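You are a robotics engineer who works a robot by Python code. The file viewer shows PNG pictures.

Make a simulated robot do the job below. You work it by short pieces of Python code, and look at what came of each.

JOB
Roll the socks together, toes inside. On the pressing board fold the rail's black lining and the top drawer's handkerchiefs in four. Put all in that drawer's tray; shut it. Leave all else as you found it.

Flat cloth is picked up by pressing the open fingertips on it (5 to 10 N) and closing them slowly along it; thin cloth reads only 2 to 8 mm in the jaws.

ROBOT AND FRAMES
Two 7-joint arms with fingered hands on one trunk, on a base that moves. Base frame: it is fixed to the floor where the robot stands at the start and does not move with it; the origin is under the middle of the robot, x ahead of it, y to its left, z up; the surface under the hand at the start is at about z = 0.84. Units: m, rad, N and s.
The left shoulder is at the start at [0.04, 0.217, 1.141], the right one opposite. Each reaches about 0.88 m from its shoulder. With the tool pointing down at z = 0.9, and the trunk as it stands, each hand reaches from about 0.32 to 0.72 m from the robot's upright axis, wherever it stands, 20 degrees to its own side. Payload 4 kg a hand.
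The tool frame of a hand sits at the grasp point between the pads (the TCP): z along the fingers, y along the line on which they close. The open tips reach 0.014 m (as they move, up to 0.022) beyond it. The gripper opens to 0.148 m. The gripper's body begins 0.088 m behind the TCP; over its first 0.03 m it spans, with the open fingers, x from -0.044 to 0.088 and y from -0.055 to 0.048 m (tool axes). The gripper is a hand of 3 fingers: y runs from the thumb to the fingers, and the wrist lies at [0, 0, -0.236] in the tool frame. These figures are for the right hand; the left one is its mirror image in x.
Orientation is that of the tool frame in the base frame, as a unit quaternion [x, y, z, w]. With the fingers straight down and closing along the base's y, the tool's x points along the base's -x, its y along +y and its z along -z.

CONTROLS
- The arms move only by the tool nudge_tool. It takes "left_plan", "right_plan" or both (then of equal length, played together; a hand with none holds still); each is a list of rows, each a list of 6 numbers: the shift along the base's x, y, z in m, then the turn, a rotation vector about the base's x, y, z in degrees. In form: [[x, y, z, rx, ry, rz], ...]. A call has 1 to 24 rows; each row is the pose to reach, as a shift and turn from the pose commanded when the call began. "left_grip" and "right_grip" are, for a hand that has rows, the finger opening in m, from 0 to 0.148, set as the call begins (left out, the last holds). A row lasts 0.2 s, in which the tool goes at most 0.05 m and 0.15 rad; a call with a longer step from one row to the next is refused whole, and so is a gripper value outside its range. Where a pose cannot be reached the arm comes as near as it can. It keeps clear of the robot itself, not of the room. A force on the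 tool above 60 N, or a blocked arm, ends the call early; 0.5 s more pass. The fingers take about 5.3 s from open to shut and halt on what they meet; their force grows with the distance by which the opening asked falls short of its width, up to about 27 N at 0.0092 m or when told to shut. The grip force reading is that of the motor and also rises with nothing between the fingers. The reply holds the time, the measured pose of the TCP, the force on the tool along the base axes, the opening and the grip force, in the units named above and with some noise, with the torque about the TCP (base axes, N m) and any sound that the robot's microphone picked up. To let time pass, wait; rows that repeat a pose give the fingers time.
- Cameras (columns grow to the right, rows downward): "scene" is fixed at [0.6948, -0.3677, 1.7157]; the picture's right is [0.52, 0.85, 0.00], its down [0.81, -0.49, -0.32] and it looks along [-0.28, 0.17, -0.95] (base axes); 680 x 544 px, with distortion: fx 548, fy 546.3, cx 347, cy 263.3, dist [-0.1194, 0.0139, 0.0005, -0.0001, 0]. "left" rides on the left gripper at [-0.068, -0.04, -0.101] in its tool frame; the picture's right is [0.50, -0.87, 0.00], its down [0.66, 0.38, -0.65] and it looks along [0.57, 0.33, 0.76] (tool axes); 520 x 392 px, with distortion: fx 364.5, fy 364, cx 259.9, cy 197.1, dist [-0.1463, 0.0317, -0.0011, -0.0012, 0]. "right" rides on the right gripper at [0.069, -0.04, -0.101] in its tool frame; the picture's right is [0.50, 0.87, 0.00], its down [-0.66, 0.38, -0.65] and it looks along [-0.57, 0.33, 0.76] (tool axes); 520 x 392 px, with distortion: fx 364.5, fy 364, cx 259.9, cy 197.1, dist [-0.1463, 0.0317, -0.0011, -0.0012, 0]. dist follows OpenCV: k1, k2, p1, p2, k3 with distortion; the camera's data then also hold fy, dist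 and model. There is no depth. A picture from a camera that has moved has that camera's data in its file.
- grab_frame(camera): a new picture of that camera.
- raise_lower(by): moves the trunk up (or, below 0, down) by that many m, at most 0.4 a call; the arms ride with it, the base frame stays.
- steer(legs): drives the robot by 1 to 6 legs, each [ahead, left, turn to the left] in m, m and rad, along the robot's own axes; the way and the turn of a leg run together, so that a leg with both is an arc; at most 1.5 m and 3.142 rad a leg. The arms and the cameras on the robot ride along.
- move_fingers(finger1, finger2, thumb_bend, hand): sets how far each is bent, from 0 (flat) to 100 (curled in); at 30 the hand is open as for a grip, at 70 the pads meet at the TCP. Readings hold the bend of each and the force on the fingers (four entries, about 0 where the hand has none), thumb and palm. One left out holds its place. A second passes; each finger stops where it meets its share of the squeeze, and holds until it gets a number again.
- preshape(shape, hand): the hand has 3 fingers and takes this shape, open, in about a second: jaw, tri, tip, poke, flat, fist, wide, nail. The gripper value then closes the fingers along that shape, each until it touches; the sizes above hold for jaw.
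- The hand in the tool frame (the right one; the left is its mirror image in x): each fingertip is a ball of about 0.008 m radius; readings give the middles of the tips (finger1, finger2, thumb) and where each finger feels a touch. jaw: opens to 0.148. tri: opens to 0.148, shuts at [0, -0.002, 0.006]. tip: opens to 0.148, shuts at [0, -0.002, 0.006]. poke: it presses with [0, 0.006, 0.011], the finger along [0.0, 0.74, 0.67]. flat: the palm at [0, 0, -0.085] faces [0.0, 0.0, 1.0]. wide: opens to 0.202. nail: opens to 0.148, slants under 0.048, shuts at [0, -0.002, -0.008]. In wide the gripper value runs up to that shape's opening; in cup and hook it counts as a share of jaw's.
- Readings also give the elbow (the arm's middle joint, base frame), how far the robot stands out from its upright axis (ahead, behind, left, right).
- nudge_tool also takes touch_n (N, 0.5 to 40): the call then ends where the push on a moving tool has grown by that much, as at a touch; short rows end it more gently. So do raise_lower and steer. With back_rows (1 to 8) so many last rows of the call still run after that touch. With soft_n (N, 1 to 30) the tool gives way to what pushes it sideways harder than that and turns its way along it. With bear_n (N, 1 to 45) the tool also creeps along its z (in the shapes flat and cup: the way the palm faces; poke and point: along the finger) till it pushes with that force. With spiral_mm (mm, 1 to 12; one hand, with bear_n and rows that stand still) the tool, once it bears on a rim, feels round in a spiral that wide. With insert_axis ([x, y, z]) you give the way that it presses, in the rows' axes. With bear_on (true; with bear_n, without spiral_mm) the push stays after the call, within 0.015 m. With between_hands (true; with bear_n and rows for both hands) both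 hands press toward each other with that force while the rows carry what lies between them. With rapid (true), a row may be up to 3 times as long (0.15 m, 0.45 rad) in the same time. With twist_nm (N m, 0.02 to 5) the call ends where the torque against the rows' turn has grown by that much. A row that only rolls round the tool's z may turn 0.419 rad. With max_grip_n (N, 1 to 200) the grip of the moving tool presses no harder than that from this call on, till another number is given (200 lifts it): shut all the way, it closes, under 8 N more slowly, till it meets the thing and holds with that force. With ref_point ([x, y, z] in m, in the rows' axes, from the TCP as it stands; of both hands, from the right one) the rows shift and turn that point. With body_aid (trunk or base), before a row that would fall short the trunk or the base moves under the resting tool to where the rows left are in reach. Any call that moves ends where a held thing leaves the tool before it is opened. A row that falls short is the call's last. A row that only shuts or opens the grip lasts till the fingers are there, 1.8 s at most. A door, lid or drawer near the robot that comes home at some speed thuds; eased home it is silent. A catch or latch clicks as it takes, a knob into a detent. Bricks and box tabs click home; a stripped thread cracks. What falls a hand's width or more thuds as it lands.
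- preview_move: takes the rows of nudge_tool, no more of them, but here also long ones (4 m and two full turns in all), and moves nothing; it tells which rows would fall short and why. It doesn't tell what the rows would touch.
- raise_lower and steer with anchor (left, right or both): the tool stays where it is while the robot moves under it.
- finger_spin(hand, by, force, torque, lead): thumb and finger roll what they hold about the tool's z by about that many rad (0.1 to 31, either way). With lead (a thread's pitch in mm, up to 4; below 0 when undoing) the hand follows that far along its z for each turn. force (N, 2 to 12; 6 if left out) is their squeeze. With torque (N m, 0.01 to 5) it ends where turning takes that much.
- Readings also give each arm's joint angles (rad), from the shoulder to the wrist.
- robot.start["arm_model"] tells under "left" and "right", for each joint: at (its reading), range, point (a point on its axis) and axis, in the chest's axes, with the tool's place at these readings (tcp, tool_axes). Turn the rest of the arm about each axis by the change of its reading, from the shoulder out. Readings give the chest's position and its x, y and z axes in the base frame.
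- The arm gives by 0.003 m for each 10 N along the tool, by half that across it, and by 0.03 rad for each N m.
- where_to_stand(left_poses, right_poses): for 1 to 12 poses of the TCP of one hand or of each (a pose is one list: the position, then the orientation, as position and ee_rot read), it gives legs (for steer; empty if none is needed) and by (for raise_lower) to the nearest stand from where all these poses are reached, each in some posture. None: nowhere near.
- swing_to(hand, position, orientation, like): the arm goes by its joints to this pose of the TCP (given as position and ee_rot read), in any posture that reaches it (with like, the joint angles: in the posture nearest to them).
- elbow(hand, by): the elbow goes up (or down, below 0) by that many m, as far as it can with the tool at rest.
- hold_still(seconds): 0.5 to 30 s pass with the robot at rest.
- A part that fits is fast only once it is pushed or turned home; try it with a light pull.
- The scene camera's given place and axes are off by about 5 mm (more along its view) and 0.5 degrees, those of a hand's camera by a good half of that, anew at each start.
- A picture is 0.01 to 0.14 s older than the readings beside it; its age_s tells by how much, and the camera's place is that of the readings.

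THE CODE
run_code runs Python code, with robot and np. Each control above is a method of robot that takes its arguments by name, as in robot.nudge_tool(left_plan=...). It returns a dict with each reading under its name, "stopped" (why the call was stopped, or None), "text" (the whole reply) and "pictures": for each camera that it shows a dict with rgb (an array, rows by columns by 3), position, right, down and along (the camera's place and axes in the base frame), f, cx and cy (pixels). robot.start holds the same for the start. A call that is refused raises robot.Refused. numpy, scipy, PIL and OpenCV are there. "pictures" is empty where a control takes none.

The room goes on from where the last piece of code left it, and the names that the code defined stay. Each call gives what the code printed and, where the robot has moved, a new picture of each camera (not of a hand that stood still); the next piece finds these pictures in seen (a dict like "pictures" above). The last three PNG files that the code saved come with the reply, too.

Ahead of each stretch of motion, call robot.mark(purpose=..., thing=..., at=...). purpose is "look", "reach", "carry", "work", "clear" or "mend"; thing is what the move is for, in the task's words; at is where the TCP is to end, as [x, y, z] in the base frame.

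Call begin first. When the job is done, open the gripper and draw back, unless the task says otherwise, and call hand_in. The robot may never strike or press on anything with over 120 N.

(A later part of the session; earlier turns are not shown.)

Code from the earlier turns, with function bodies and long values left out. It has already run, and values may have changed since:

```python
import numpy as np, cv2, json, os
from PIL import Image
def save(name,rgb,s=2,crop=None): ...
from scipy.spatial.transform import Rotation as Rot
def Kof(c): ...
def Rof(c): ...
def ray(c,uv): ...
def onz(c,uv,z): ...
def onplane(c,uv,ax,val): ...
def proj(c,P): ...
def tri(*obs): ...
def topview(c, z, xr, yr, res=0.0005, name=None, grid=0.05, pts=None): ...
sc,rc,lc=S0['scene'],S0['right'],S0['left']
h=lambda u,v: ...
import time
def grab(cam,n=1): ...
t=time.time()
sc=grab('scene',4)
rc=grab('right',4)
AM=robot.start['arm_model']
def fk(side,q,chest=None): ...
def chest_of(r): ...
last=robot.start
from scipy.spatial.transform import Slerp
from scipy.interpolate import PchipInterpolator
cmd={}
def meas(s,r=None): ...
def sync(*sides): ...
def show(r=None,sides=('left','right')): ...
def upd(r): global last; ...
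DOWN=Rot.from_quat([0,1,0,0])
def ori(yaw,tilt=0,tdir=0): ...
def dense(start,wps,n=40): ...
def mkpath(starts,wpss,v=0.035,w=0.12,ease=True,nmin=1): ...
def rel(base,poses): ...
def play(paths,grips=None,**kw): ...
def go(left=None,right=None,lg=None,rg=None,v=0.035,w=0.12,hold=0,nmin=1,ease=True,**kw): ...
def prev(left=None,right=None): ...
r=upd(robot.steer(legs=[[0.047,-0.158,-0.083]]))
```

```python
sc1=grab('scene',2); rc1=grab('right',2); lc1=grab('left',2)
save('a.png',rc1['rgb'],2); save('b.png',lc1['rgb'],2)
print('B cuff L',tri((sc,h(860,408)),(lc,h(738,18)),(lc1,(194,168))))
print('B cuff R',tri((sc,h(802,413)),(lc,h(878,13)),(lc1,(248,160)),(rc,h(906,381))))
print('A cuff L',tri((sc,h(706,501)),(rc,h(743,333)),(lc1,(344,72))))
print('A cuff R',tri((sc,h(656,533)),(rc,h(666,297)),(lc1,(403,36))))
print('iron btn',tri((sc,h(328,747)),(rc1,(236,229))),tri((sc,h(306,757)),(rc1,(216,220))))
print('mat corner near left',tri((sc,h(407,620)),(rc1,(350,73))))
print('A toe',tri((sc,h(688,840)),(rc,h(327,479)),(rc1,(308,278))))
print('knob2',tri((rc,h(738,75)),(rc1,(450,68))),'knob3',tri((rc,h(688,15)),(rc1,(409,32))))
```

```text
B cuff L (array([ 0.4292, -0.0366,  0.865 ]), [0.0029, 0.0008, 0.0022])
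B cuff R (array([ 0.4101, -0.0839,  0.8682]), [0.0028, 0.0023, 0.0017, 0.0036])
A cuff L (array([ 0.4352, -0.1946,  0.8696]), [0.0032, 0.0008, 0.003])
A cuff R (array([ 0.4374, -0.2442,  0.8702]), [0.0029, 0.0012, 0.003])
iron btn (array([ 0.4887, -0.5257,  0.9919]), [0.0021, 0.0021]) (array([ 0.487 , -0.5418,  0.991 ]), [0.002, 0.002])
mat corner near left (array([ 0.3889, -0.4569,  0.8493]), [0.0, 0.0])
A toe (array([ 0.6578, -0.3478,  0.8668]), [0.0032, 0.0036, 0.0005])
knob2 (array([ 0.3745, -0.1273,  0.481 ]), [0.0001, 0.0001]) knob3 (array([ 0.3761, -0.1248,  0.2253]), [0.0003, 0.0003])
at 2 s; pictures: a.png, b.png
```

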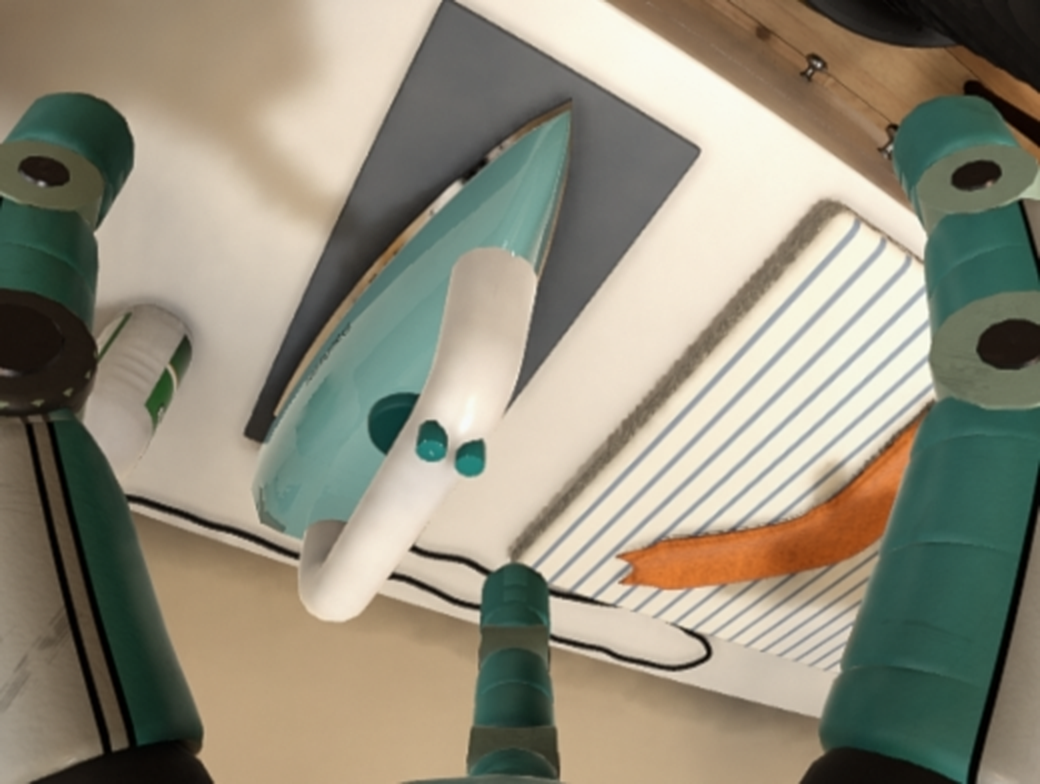

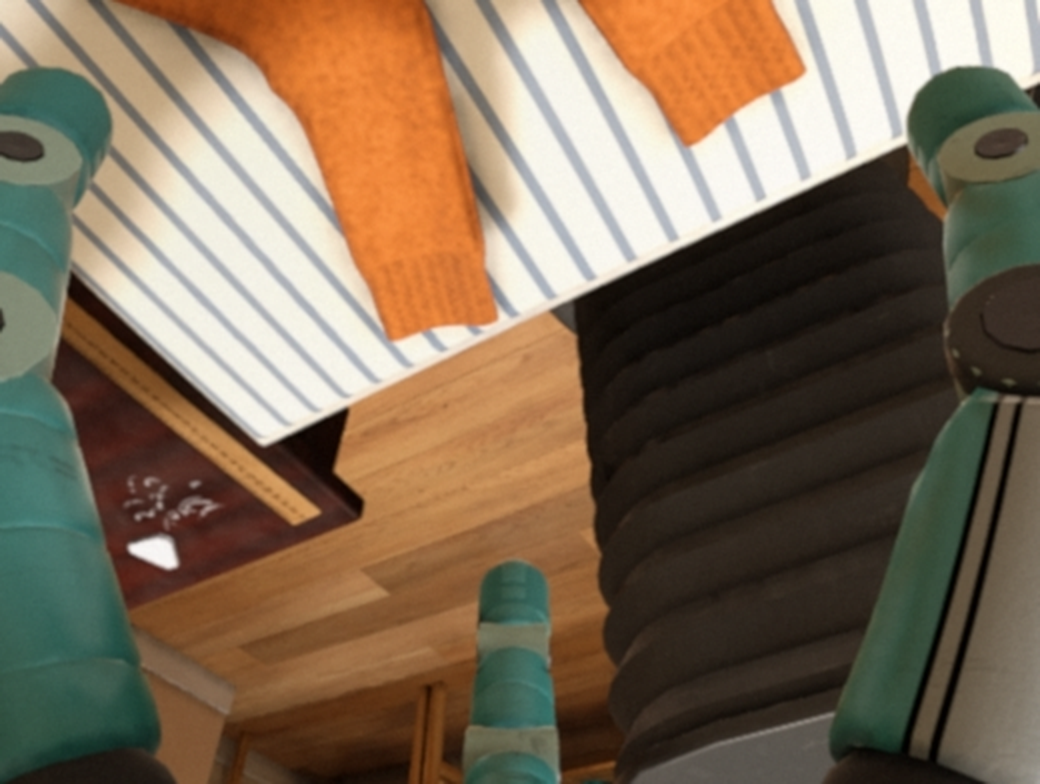

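```python
def U(a): a=np.radians(a); return np.array([np.cos(a),np.sin(a),0.])
Z=np.array([0,0,1.])
cB=np.array([0.4195,-0.0605,0.])+U(-24)*0.023
Rg=ori(36)
prev(left=[(cB+Z*0.90,Rg),(cB+Z*1.12,ori(36)),([0.55,-0.2,1.14],ori(110,20,150)),([0.64,-0.31,1.12],ori(186,30,150)),([0.44,-0.22,0.90],ori(186,20,180))])
robot.mark(purpose='reach',thing='left sock',at=list(cB+Z*0.90))
r=go(left=[(cB+Z*0.96+[0.012,-0.02,0],ori(48)),(cB+Z*0.90,Rg)],lg=0.045,v=0.014,w=0.08)
show(sides=['left']); print(r['left_fingertips'],r['left_bend'])
```

```text
every row is in reach
left fingertips at the last pose, as now bent (base frame): [[0.395, -0.151, 0.879], [0.41, -0.292, 0.884], [0.517, -0.209, 0.924]]
t 6.1 stopped None
left p [ 0.4391 -0.0674  0.9011] z [-0.  0. -1.] y [ 0.81  0.59 -0.  ] F [0.0, -0.2, 1.2] w 0.0468 gf 0.0 ff [0.0, 0.0, 0.1, 0.0, 0.0, 0.0] 
    q [1.731, 0.59, -1.78, 2.18, -2.035, 1.672, -1.365] elb [0.428, 0.209, 1.186]
[[-0.0257, 0.0148, 0.0053], [0.0259, 0.015, 0.0058], [0.0002, -0.0311, 0.0058]] [58.0, 58.0, 57.0]
at 6 s; pictures: scene, left
```

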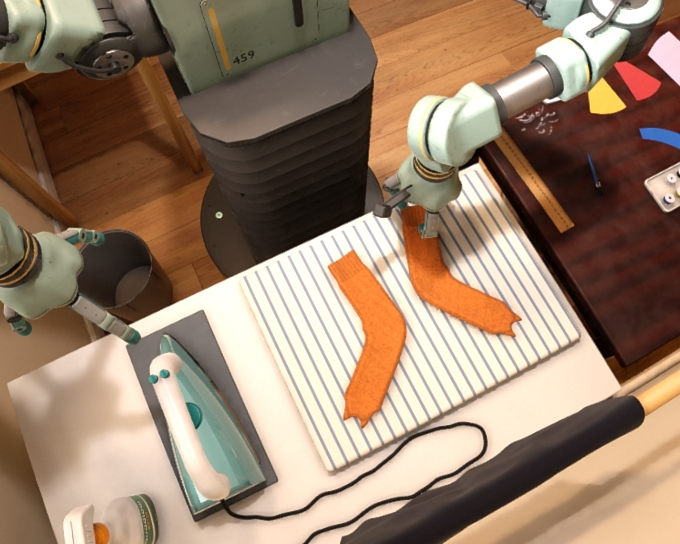

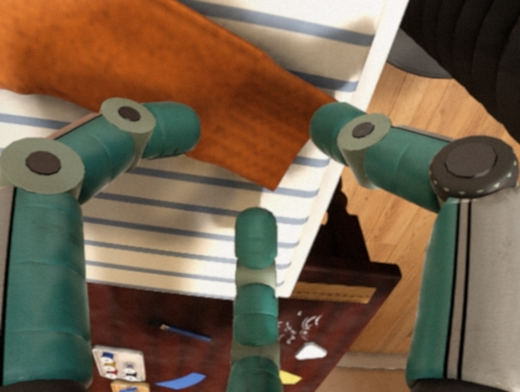

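```python
def tips(s,r=None,pose=None):
    r=r or last; p,R=pose or meas(s,r); return R.apply(np.array(r[s+'_fingertips']))+p
def mark_img(c,pts,name,s=2,crop=None):
    im=cv2.resize(c['rgb'],None,fx=s,fy=s,interpolation=cv2.INTER_CUBIC)
    if pts is not None and len(pts):
        for uv in proj(c,pts): cv2.circle(im,(int((uv[0]+.5)*s),int((uv[1]+.5)*s)),4,(0,255,0),-1)
    if crop: im=im[int(crop[1]*s):int(crop[3]*s),int(crop[0]*s):int(crop[2]*s)]
    Image.fromarray(im).save(name)
T=tips('left'); G=T.copy(); G[:,2]=0.868
mark_img(seen['left'],np.r_[T,G],'a.png')
topview(seen['left'],0.868,(0.38,0.52),(-0.14,0.0),0.0002,'top.png',grid=0.02,pts=G)
print(G)
```

```text
[[ 0.4662 -0.0794  0.868 ]
 [ 0.4359 -0.0376  0.868 ]
 [ 0.4138 -0.0856  0.868 ]]
at 6 s; pictures: a.png, top.png
```

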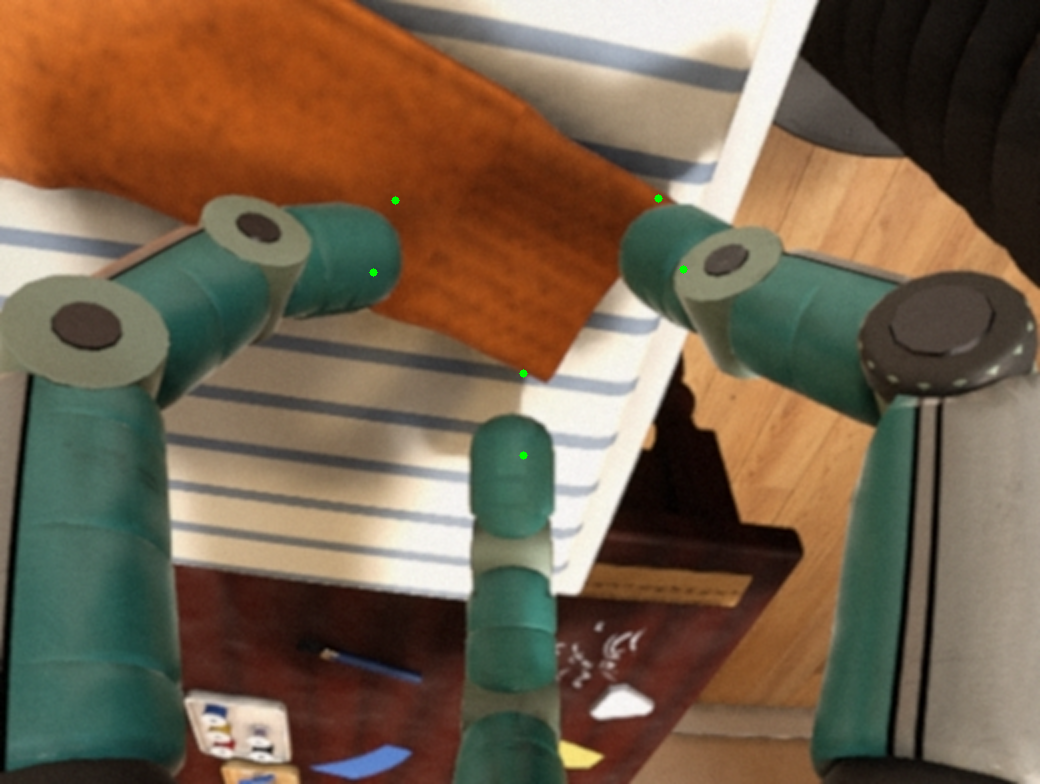

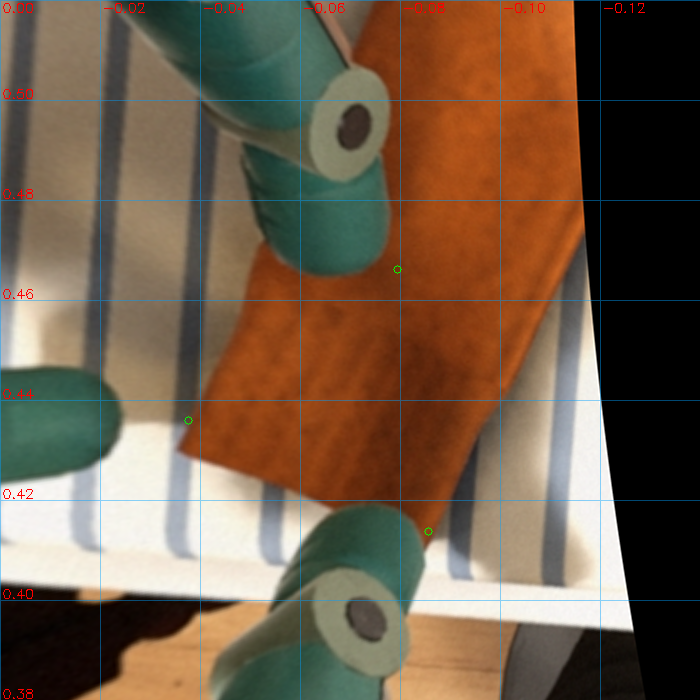

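```python
cB2=cB+U(-24)*0.002
robot.mark(purpose='reach',thing='left sock',at=list(cB2+Z*0.877))
r=go(left=[(cB2+Z*0.886,Rg)],v=0.008)
r=go(left=[(cB2+Z*0.886,Rg)],hold=3,bear_n=7); show(sides=['left'])
p1=r['pictures']
r=go(left=[cmd['left']],lg=0.0,hold=3,bear_n=7); show(sides=['left']); print(r['left_fingertips'])
save('a.png',p1['left']['rgb'],2); save('b.png',r['pictures']['left']['rgb'],2)
```

```text
t 8.0 stopped None
left p [ 0.4409 -0.0684  0.8821] z [-0.  0. -1.] y [ 0.81  0.59 -0.  ] F [-0.3, 0.2, 0.9] w 0.0468 gf 0.1 ff [0.1, 0.1, 0.1, 0.0, 0.0, 0.1] 
    q [1.693, 0.585, -1.803, 2.168, -2.072, 1.648, -1.353] elb [0.431, 0.207, 1.173]
t 11.2 stopped None
left p [ 0.4411 -0.0684  0.8788] z [-0. -0. -1.] y [ 0.81  0.59 -0.  ] F [1.5, -0.1, 6.4] w 0.0004 gf 26.7 ff [0.1, 0.0, 0.1, 0.1, 0.0, 0.1] 
    q [1.688, 0.585, -1.806, 2.169, -2.082, 1.641, -1.347] elb [0.431, 0.207, 1.171]
[[-0.0072, 0.0053, 0.0067], [0.008, 0.0066, 0.0063], [0.0001, -0.0074, 0.006]]
Traceback (most recent call last):
  File "code9", line 8, in <module>
    save('a.png',p1['left']['rgb'],2); save('b.png',r['pictures']['left']['rgb'],2)
                 ~~^^^^^^^^
KeyError: 'left'
at 11 s; pictures: scene, left
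```

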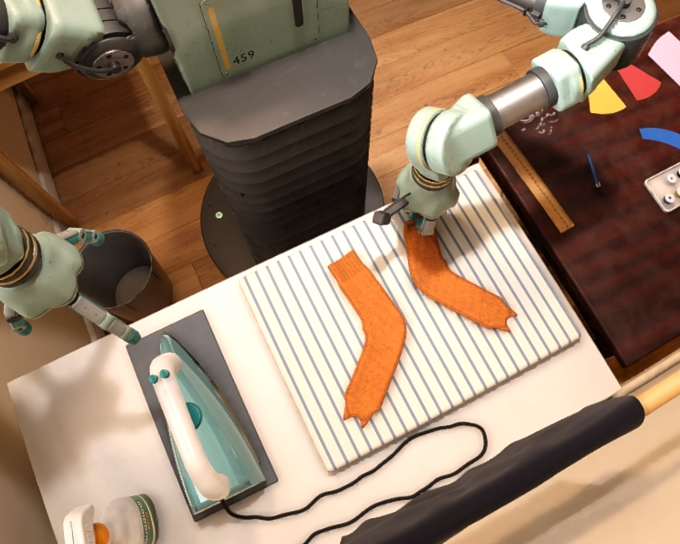

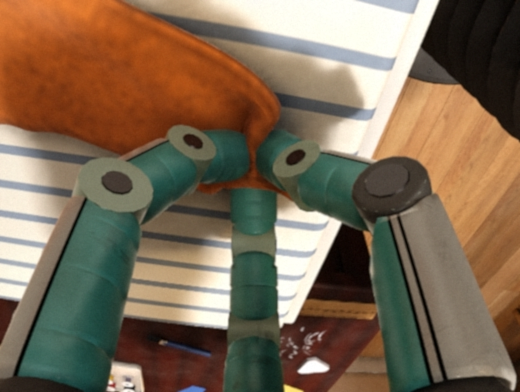

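```python
robot.mark(purpose='carry',thing='left sock',at=[0.53,-0.10,1.06])
r=go(left=[(cB2+Z*0.91+U(-24)*0.004,Rg),([0.475,-0.083,0.99],ori(36,4,160)),([0.53,-0.10,1.06],ori(45,12,160))],v=0.025)
show(sides=['left'])
rcx=grab('right'); save('a.png',rcx['rgb'],2)
```

```text
t 14.8 stopped None
left p [ 0.5301 -0.0998  1.0575] z [ 0.19 -0.07 -0.98] y [0.7  0.71 0.08] F [0.6, 0.5, 0.4] w 0.0004 gf 26.8 ff [0.0, 0.0, 0.1, 0.1, 0.1, 0.0] 
    q [2.002, 0.529, -1.662, 1.887, -1.92, 1.78, -1.477] elb [0.412, 0.19, 1.277]
at 15 s; pictures: scene, left, a.png
```

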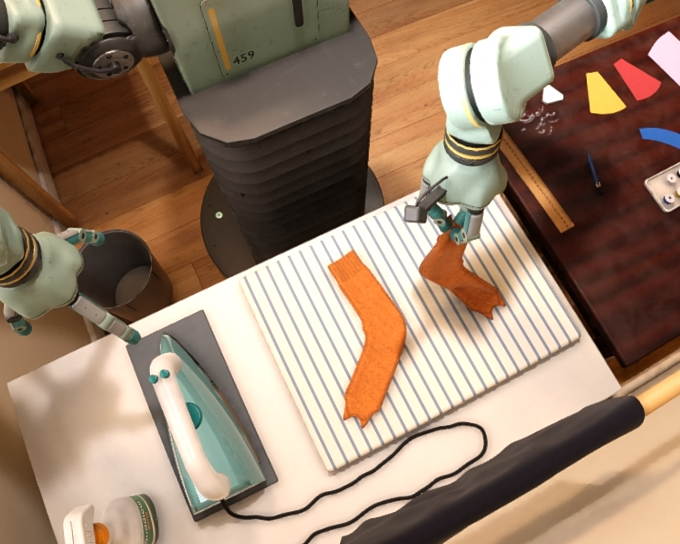

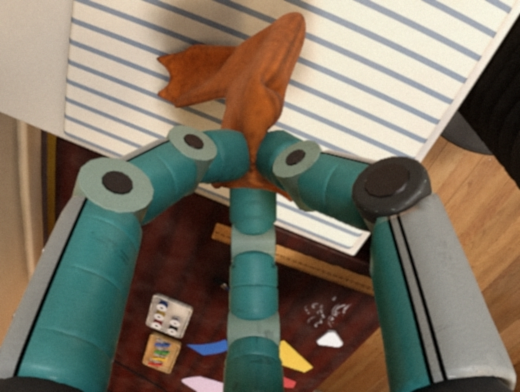

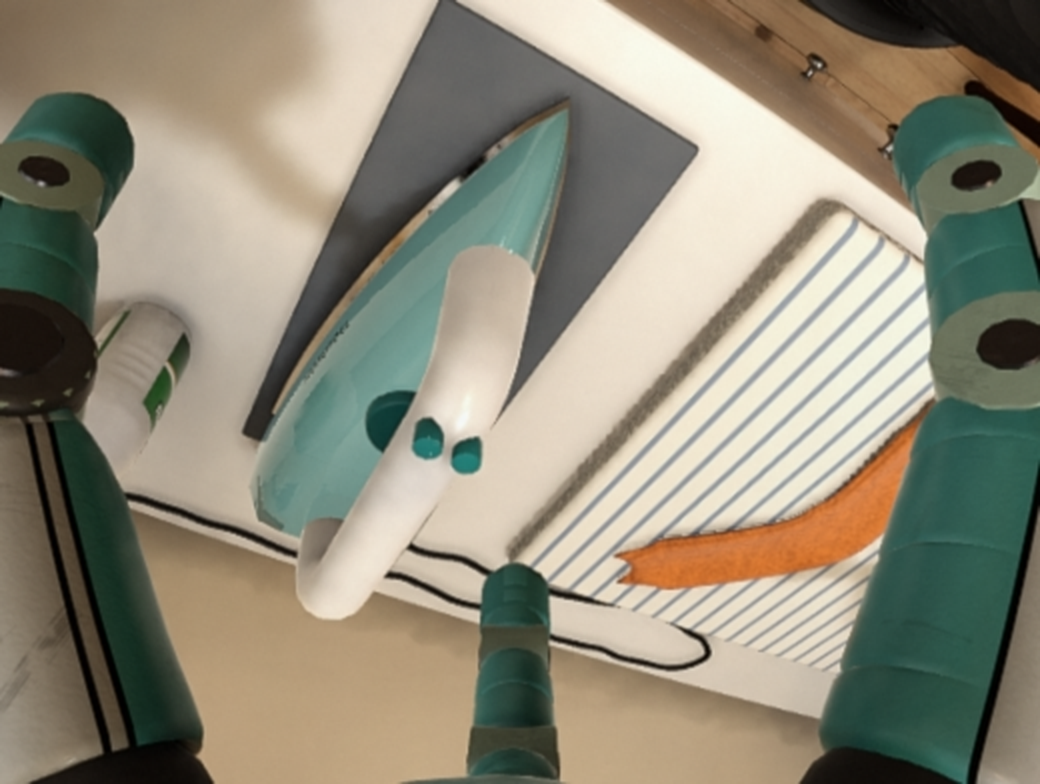

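```python
a=grab('scene',3); b=grab('left',3)
save('a.png',a['rgb'],6,(390,170,540,340)); save('b.png',b['rgb'],5,(130,0,350,210))
print('heel',tri((a,(420,270)),(b,(297,14))))
print('toe',tri((a,(492,319)),(b,(158,56))),tri((a,(504,306)),(b,(159,94))))
```

```text
heel (array([ 0.5388, -0.1441,  0.9529]), [0.0025, 0.0025])
toe (array([ 0.6486, -0.0661,  0.8643]), [0.0013, 0.0013]) (array([ 0.6413, -0.0366,  0.8696]), [0.0033, 0.0033])
at 20 s; pictures: a.png, b.png
```

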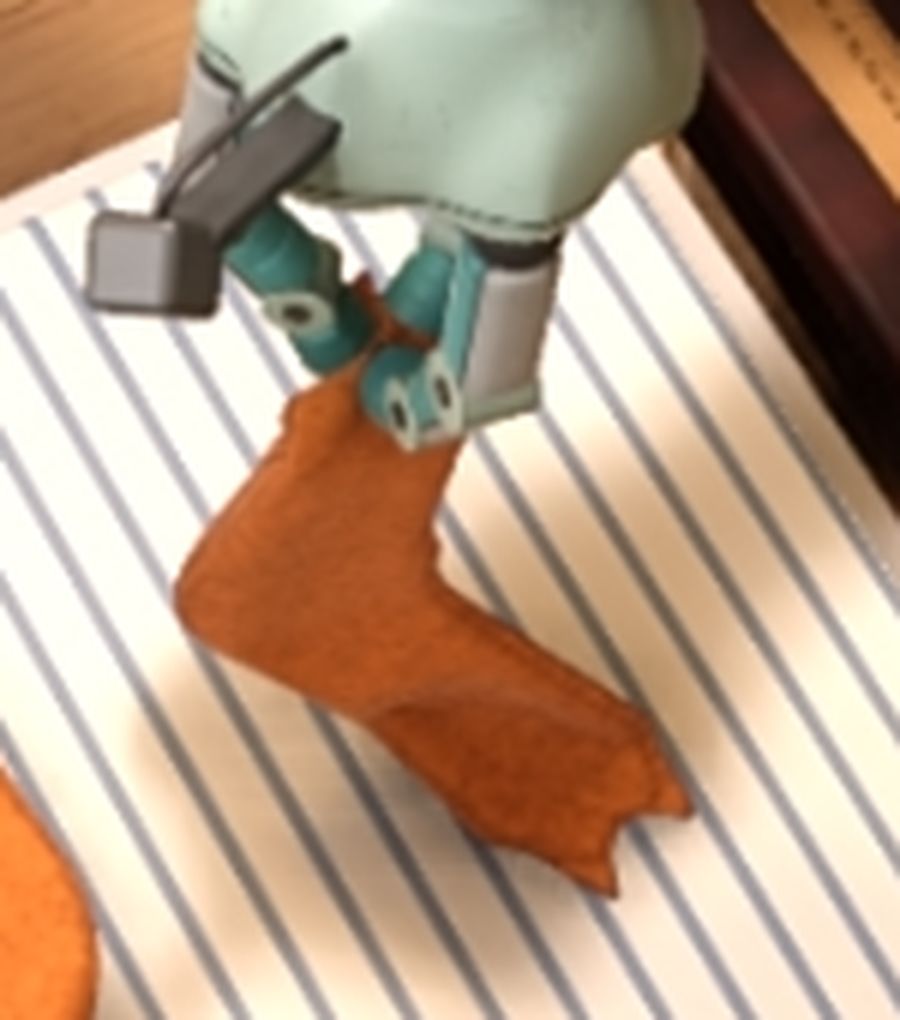

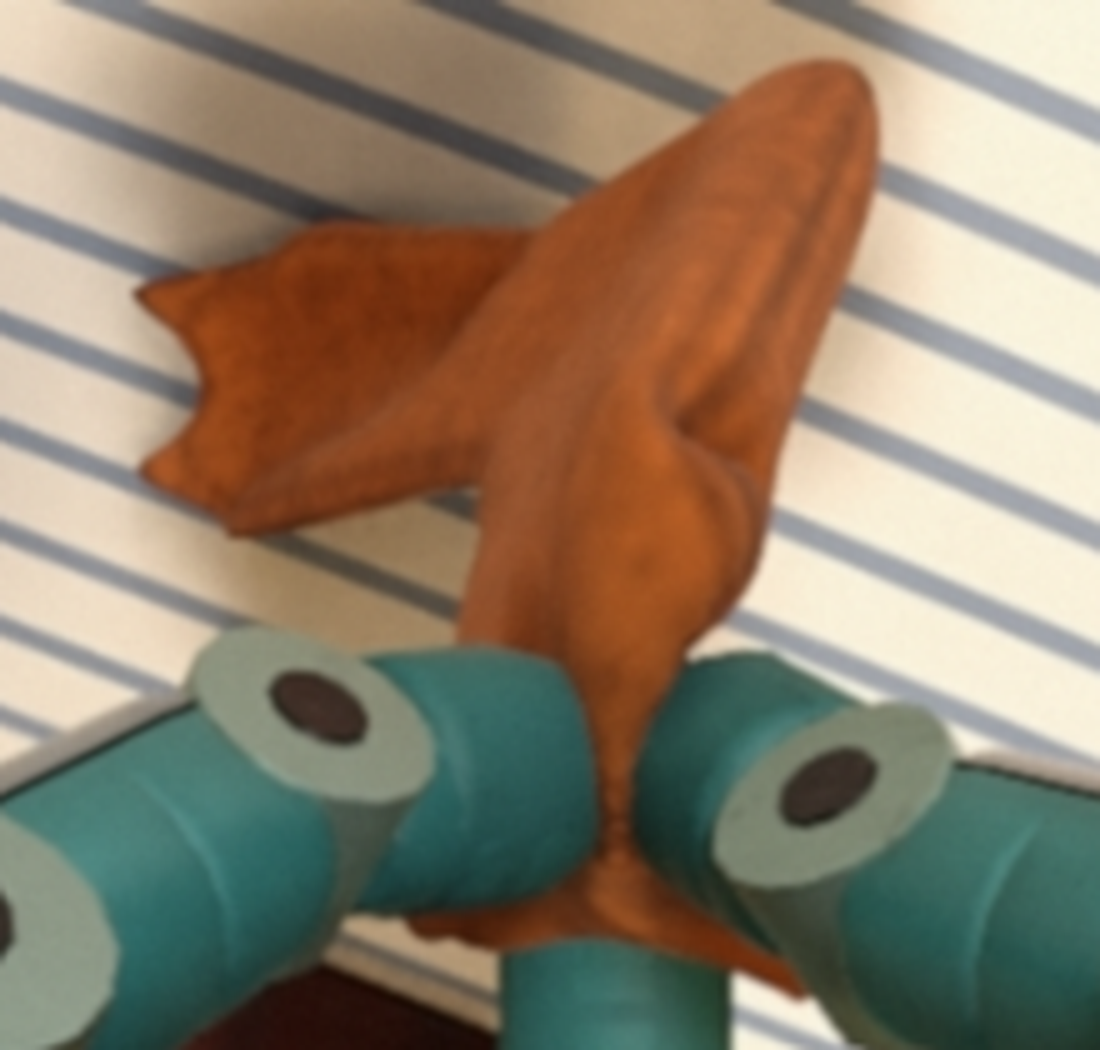

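```python
wp=[([0.575,-0.105,1.125],ori(55,16,160)),([0.60,-0.17,1.148],ori(115,22,155)),([0.635,-0.30,1.148],ori(186,28,150))]
prev(left=wp)
robot.mark(purpose='carry',thing='left sock',at=wp[-1][0])
r=go(left=wp,v=0.025,w=0.12); show(sides=['left'])
a=grab('scene'); b=grab('left'); c=grab('right')
save('a.png',c['rgb'],2); save('b.png',b['rgb'],2); save('c.png',a['rgb'],4,(250,250,500,544))
```

```text
every row is in reach
left fingertips at the last pose, as now bent (base frame): [[0.632, -0.295, 1.136], [0.632, -0.309, 1.141], [0.644, -0.3, 1.143]]
t 28.5 stopped None
left p [ 0.6356 -0.2996  1.145 ] z [ 0.41 -0.23 -0.88] y [-0.91 -0.15 -0.38] F [2.0, -0.6, -0.1] w 0.0 gf 27.5 ff [0.0, 0.1, 0.0, 0.0, 0.0, 0.1] 
    q [1.888, 0.014, -1.349, 1.18, -2.288, 1.859, 0.78] elb [0.44, 0.004, 1.262]
at 30 s; pictures: scene, left, a.png, b.png, c.png
```

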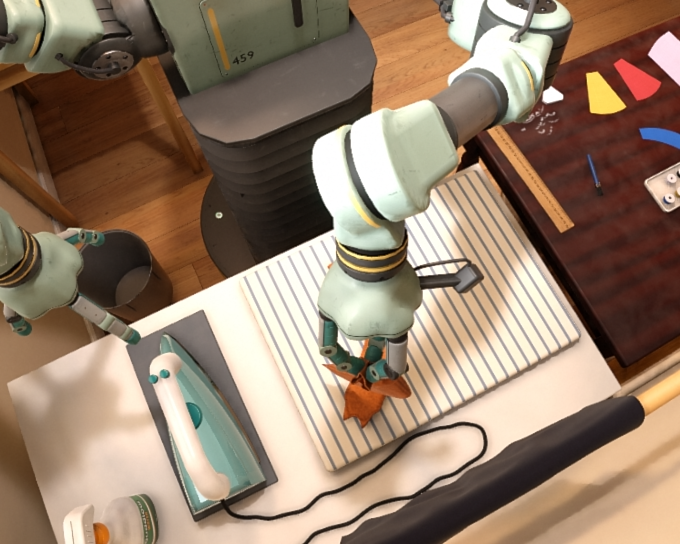

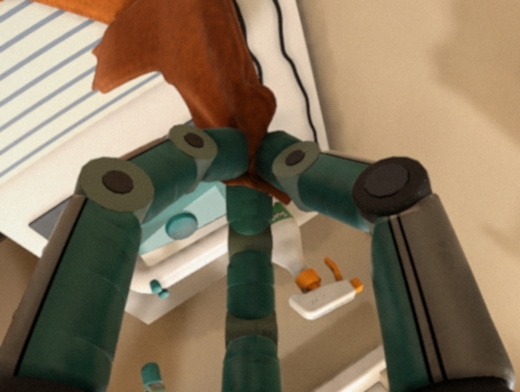

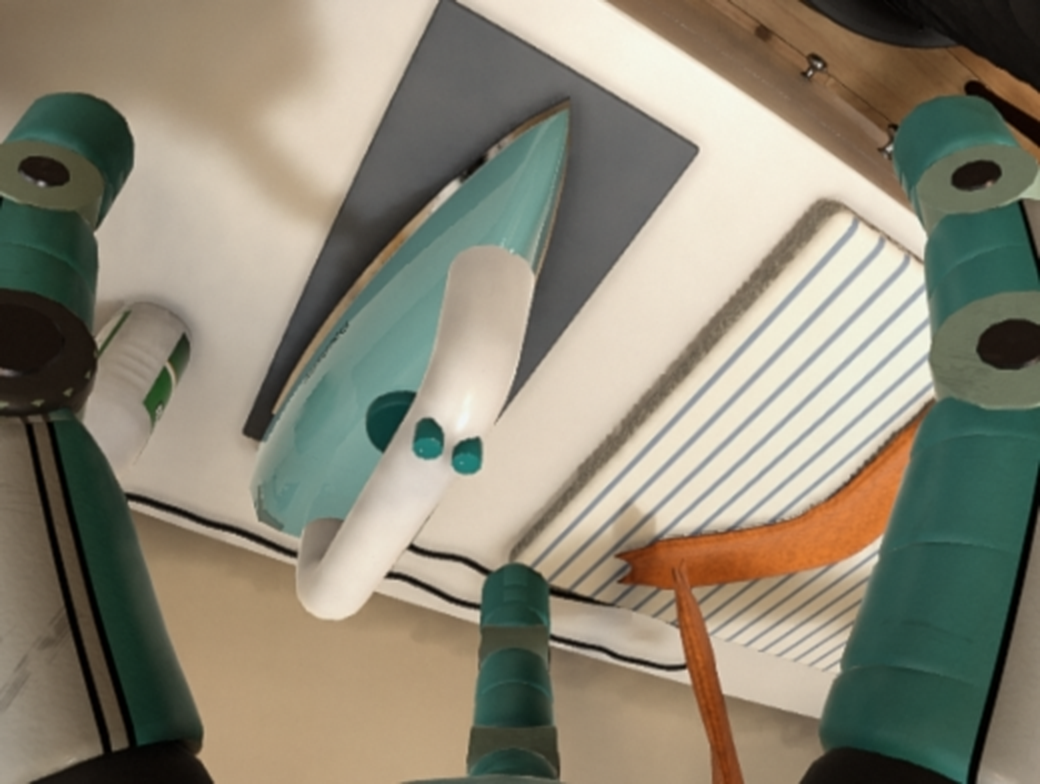

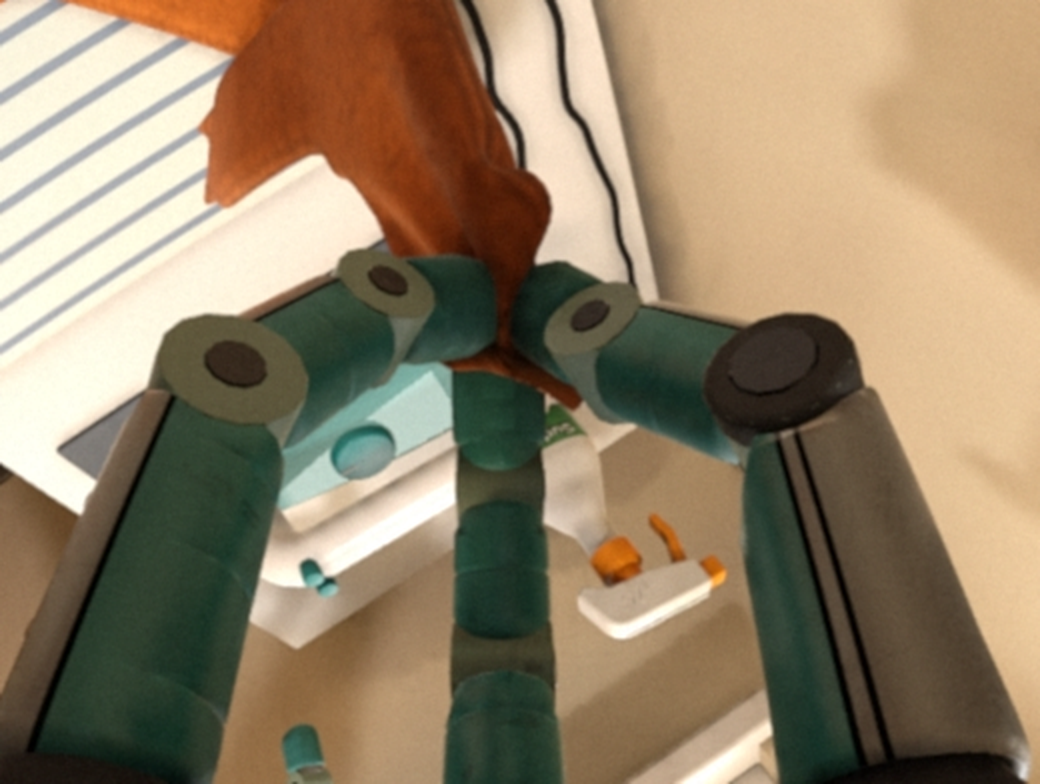

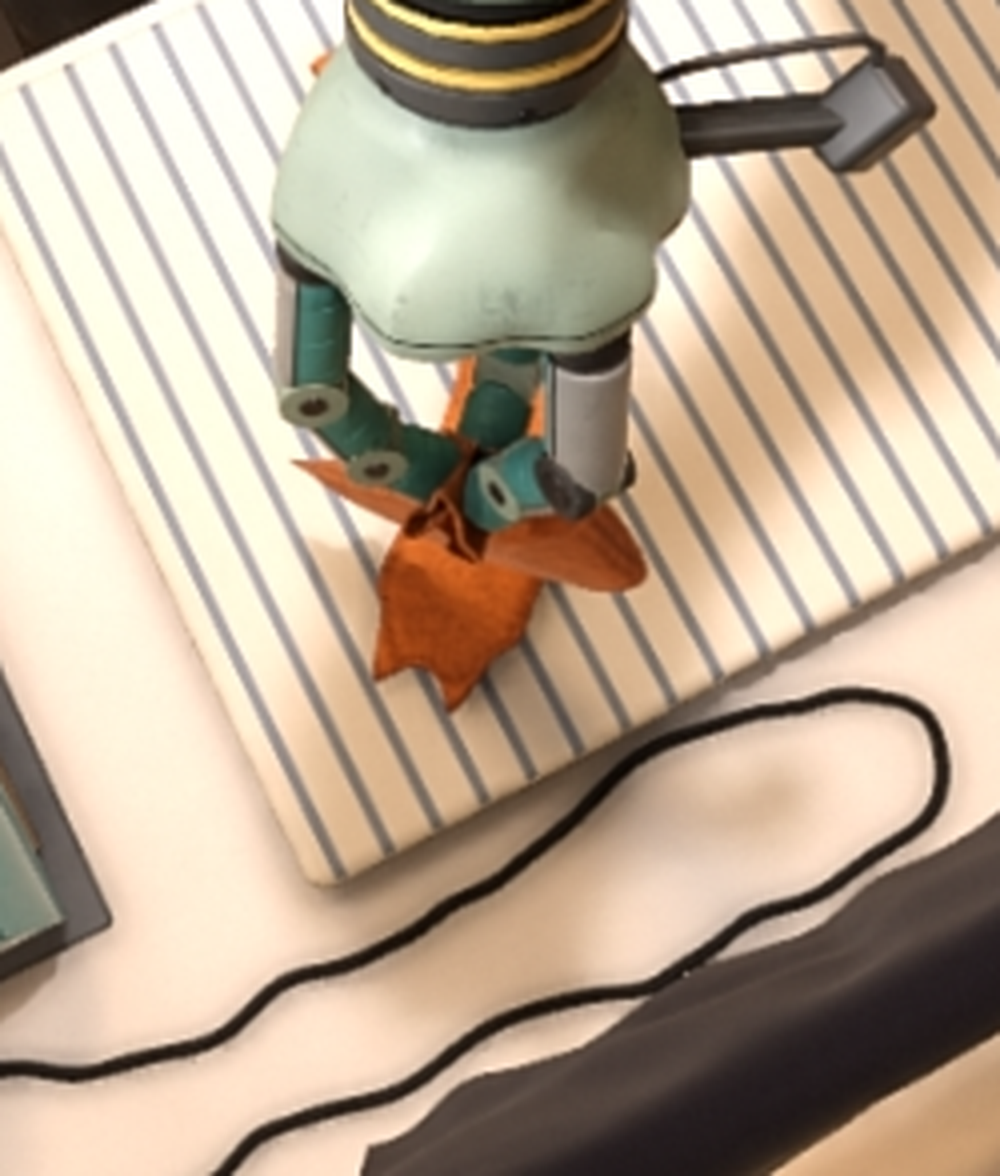

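```python
t1=tri((a,(250+292/4,250+461/4)),(b,h(208,203)),(c,h(674,567))); print('toe inner',t1)
t2=tri((b,h(201,127)),(c,h(684,562))); print('toe outer',t2)
print(tri((a,(250+292/4,250+461/4)),(b,h(208,203))))
print('heel ray',[onz(a,(250+646/4,250+578/4),z) for z in (1.0,1.02,1.04)])
save('a.png',c['rgb'],8,(300,250,400,392))
print(onz(sc,h(688,840),0.867),onz(sc,h(727,855),0.867))
```

```text
toe inner (array([ 0.5822, -0.3462,  0.9258]), [0.0088, 0.0039, 0.0109])
toe outer (array([ 0.5988, -0.3302,  0.9042]), [0.0059, 0.0059])
(array([ 0.5814, -0.3384,  0.942 ]), [0.0005, 0.0005])
heel ray [array([ 0.6823, -0.2629,  1.    ]), array([ 0.6826, -0.2658,  1.02  ]), array([ 0.683 , -0.2688,  1.04  ])]
[ 0.6582 -0.351   0.867 ] [ 0.6829 -0.3318  0.867 ]
at 30 s; pictures: a.png
```

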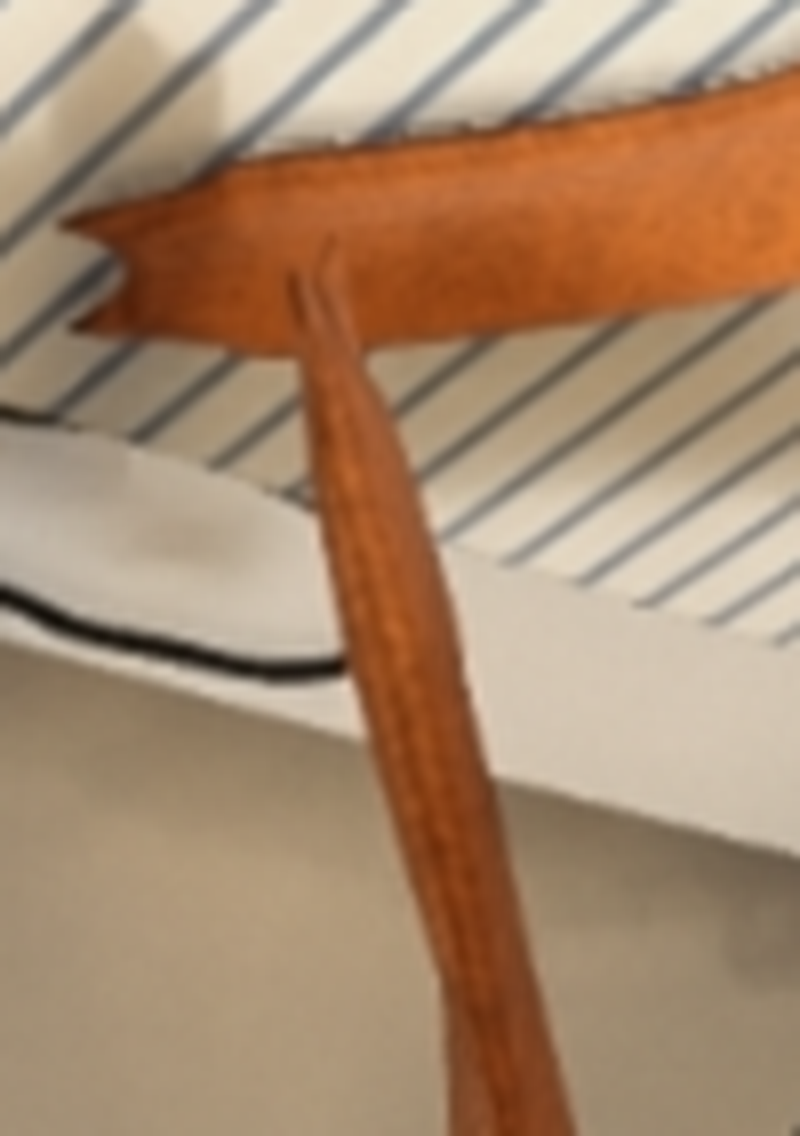

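```python
wp=[([0.700,-0.283,1.128],ori(225,26,160))]
prev(left=wp)
robot.mark(purpose='carry',thing='left sock',at=wp[-1][0])
r=go(left=wp,v=0.015,w=0.08); show(sides=['left'])
a=grab('scene'); b=grab('left'); c=grab('right')
save('a.png',c['rgb'],6,(260,220,420,392)); save('b.png',b['rgb'],2); save('c.png',a['rgb'],4,(250,250,500,544))
```

```text
every row is in reach
left fingertips at the last pose, as now bent (base frame): [[0.694, -0.282, 1.116], [0.701, -0.292, 1.122], [0.707, -0.278, 1.121]]
t 35.8 stopped None
left p [ 0.6998 -0.2822  1.1252] z [ 0.41 -0.15 -0.9 ] y [-0.67 -0.72 -0.19] F [0.3, -0.4, -0.2] w 0.0 gf 26.8 ff [0.1, 0.0, 0.0, 0.0, 0.0, 0.0] 
    q [1.85, -0.093, -1.346, 0.815, -2.375, 1.866, 1.182] elb [0.437, -0.035, 1.247]
at 36 s; pictures: scene, left, a.png, b.png, c.png
```

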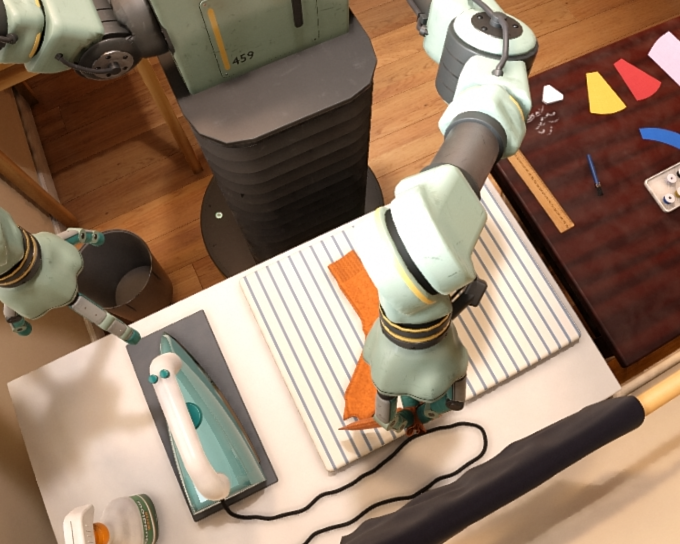

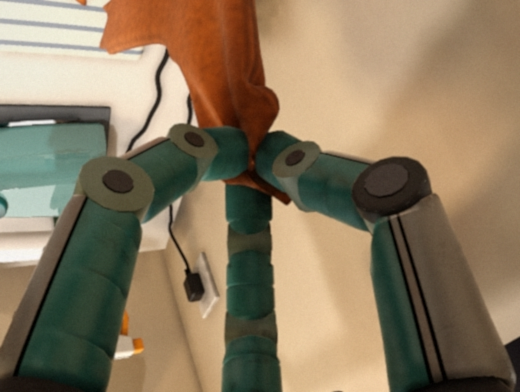

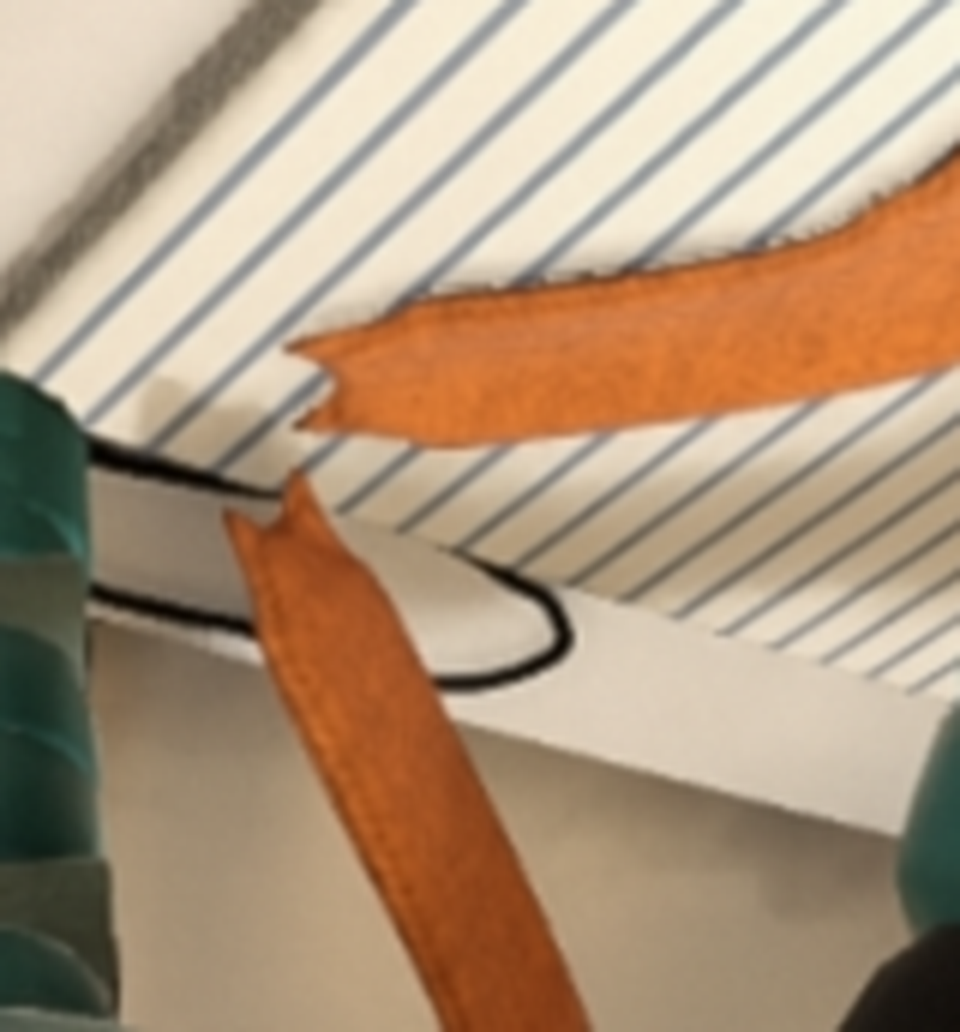

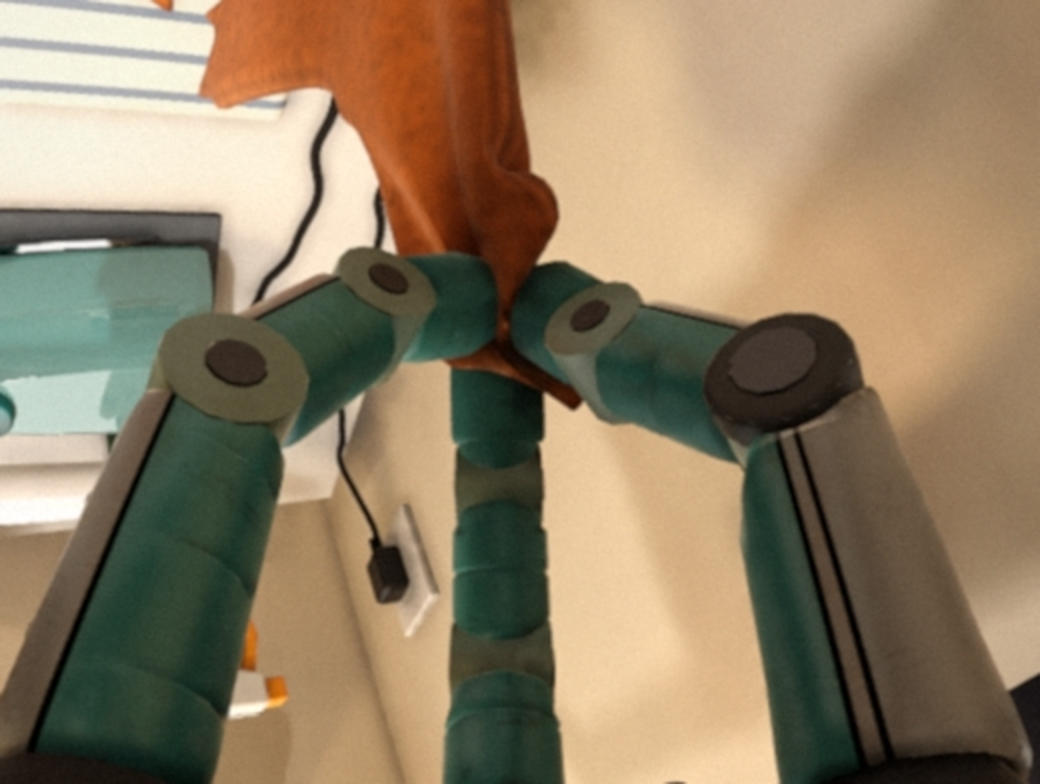

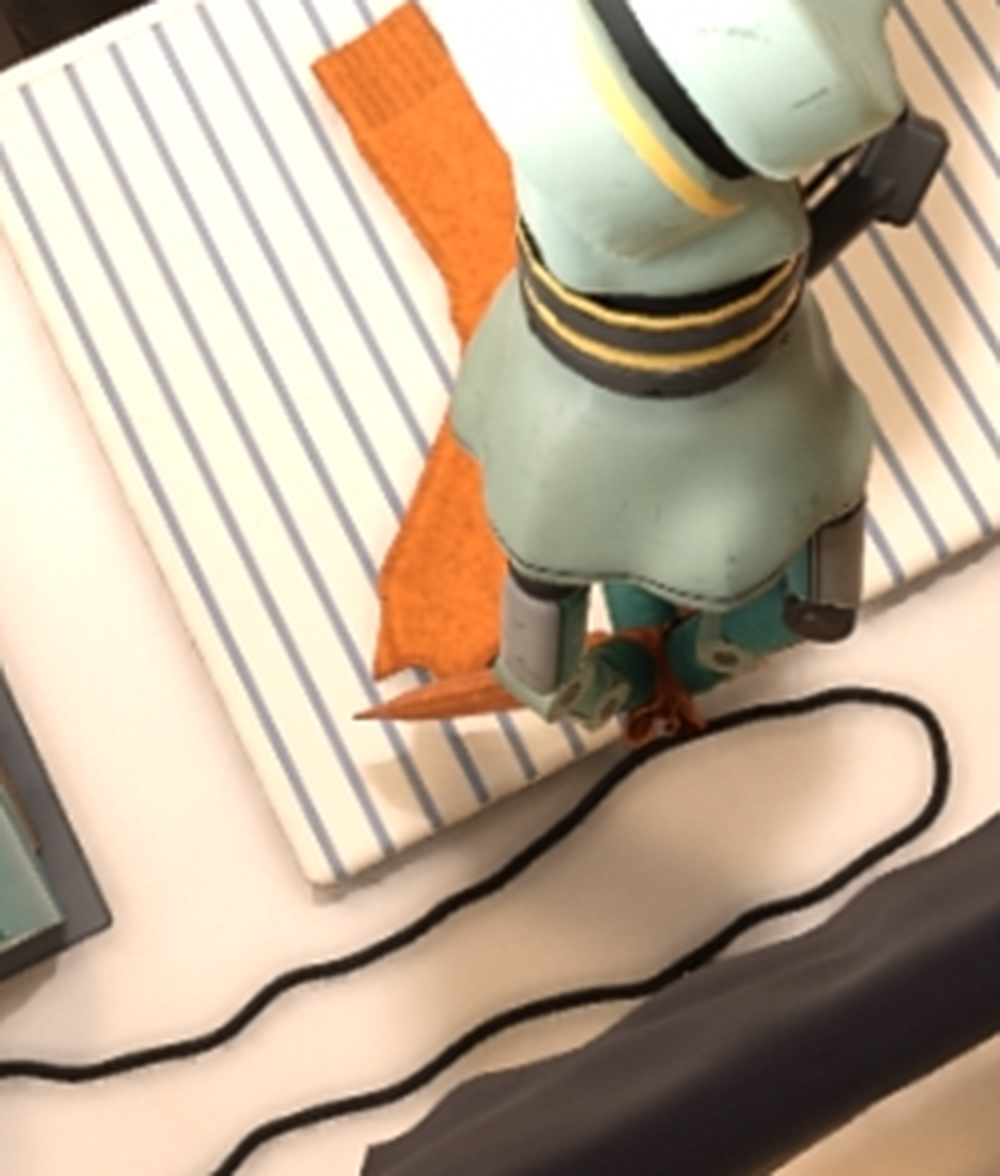

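```python
ti=tri((a,(250+355/4,250+717/4)),(c,(260+225/6,220+512/6))); print('inner tip',ti)
print('A inner',tri((a,(250+374/4,250+679/4)),(c,(260+287/6,220+348/6))))
o,d=ray(c,(260+300/6,220+470/6)); n=U(-15); P=meas('left')[0]; 
dirn=(P-ti[0]); dirn[2]=0; print('plane dir',np.degrees(np.arctan2(dirn[1],dirn[0])))
n=np.cross(dirn,Z); print('outer tip',o+d*((P-o)@n)/(d@n))
```

```text
inner tip (array([ 0.6672, -0.3639,  0.9114]), [0.0011, 0.0011])
A inner (array([ 0.6571, -0.35  ,  0.8691]), [0.0017, 0.0017])
plane dir 68.22429901004314
outer tip [ 0.6796 -0.3327  0.8845]
at 36 s; pictures: none, as the robot has not moved
```

```python
P0=np.array([0.698,-0.280,1.107]); u=U(165)
wp=[(P0,ori(231,26,162)),(P0+u*0.03-Z*0.012,ori(232,26,163)),(P0+u*0.075-Z*0.052,ori(233,28,165)),(P0+u*0.135-Z*0.113,ori(234,31,168))]
robot.mark(purpose='carry',thing='left sock',at=list(wp[-1][0]))
r=go(left=wp,v=0.016,w=0.08); show(sides=['left'])
a=grab('scene'); c=grab('right')
save('a.png',c['rgb'],5,(260,170,480,392)); save('c.png',a['rgb'],4,(250,220,500,500))
```

```text
t 39.4 stopped None
left p [ 0.567  -0.2441  0.9913] z [ 0.5  -0.1  -0.86] y [-0.53 -0.82 -0.21] F [1.3, 0.0, 0.8] w 0.0 gf 26.7 ff [0.1, 0.0, 0.0, 0.0, 0.0, 0.0] 
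    q [1.714, 0.176, -1.56, 1.829, -2.564, 1.878, 2.08] elb [0.461, 0.061, 1.193]
at 39 s; pictures: scene, left, a.png, c.png
```

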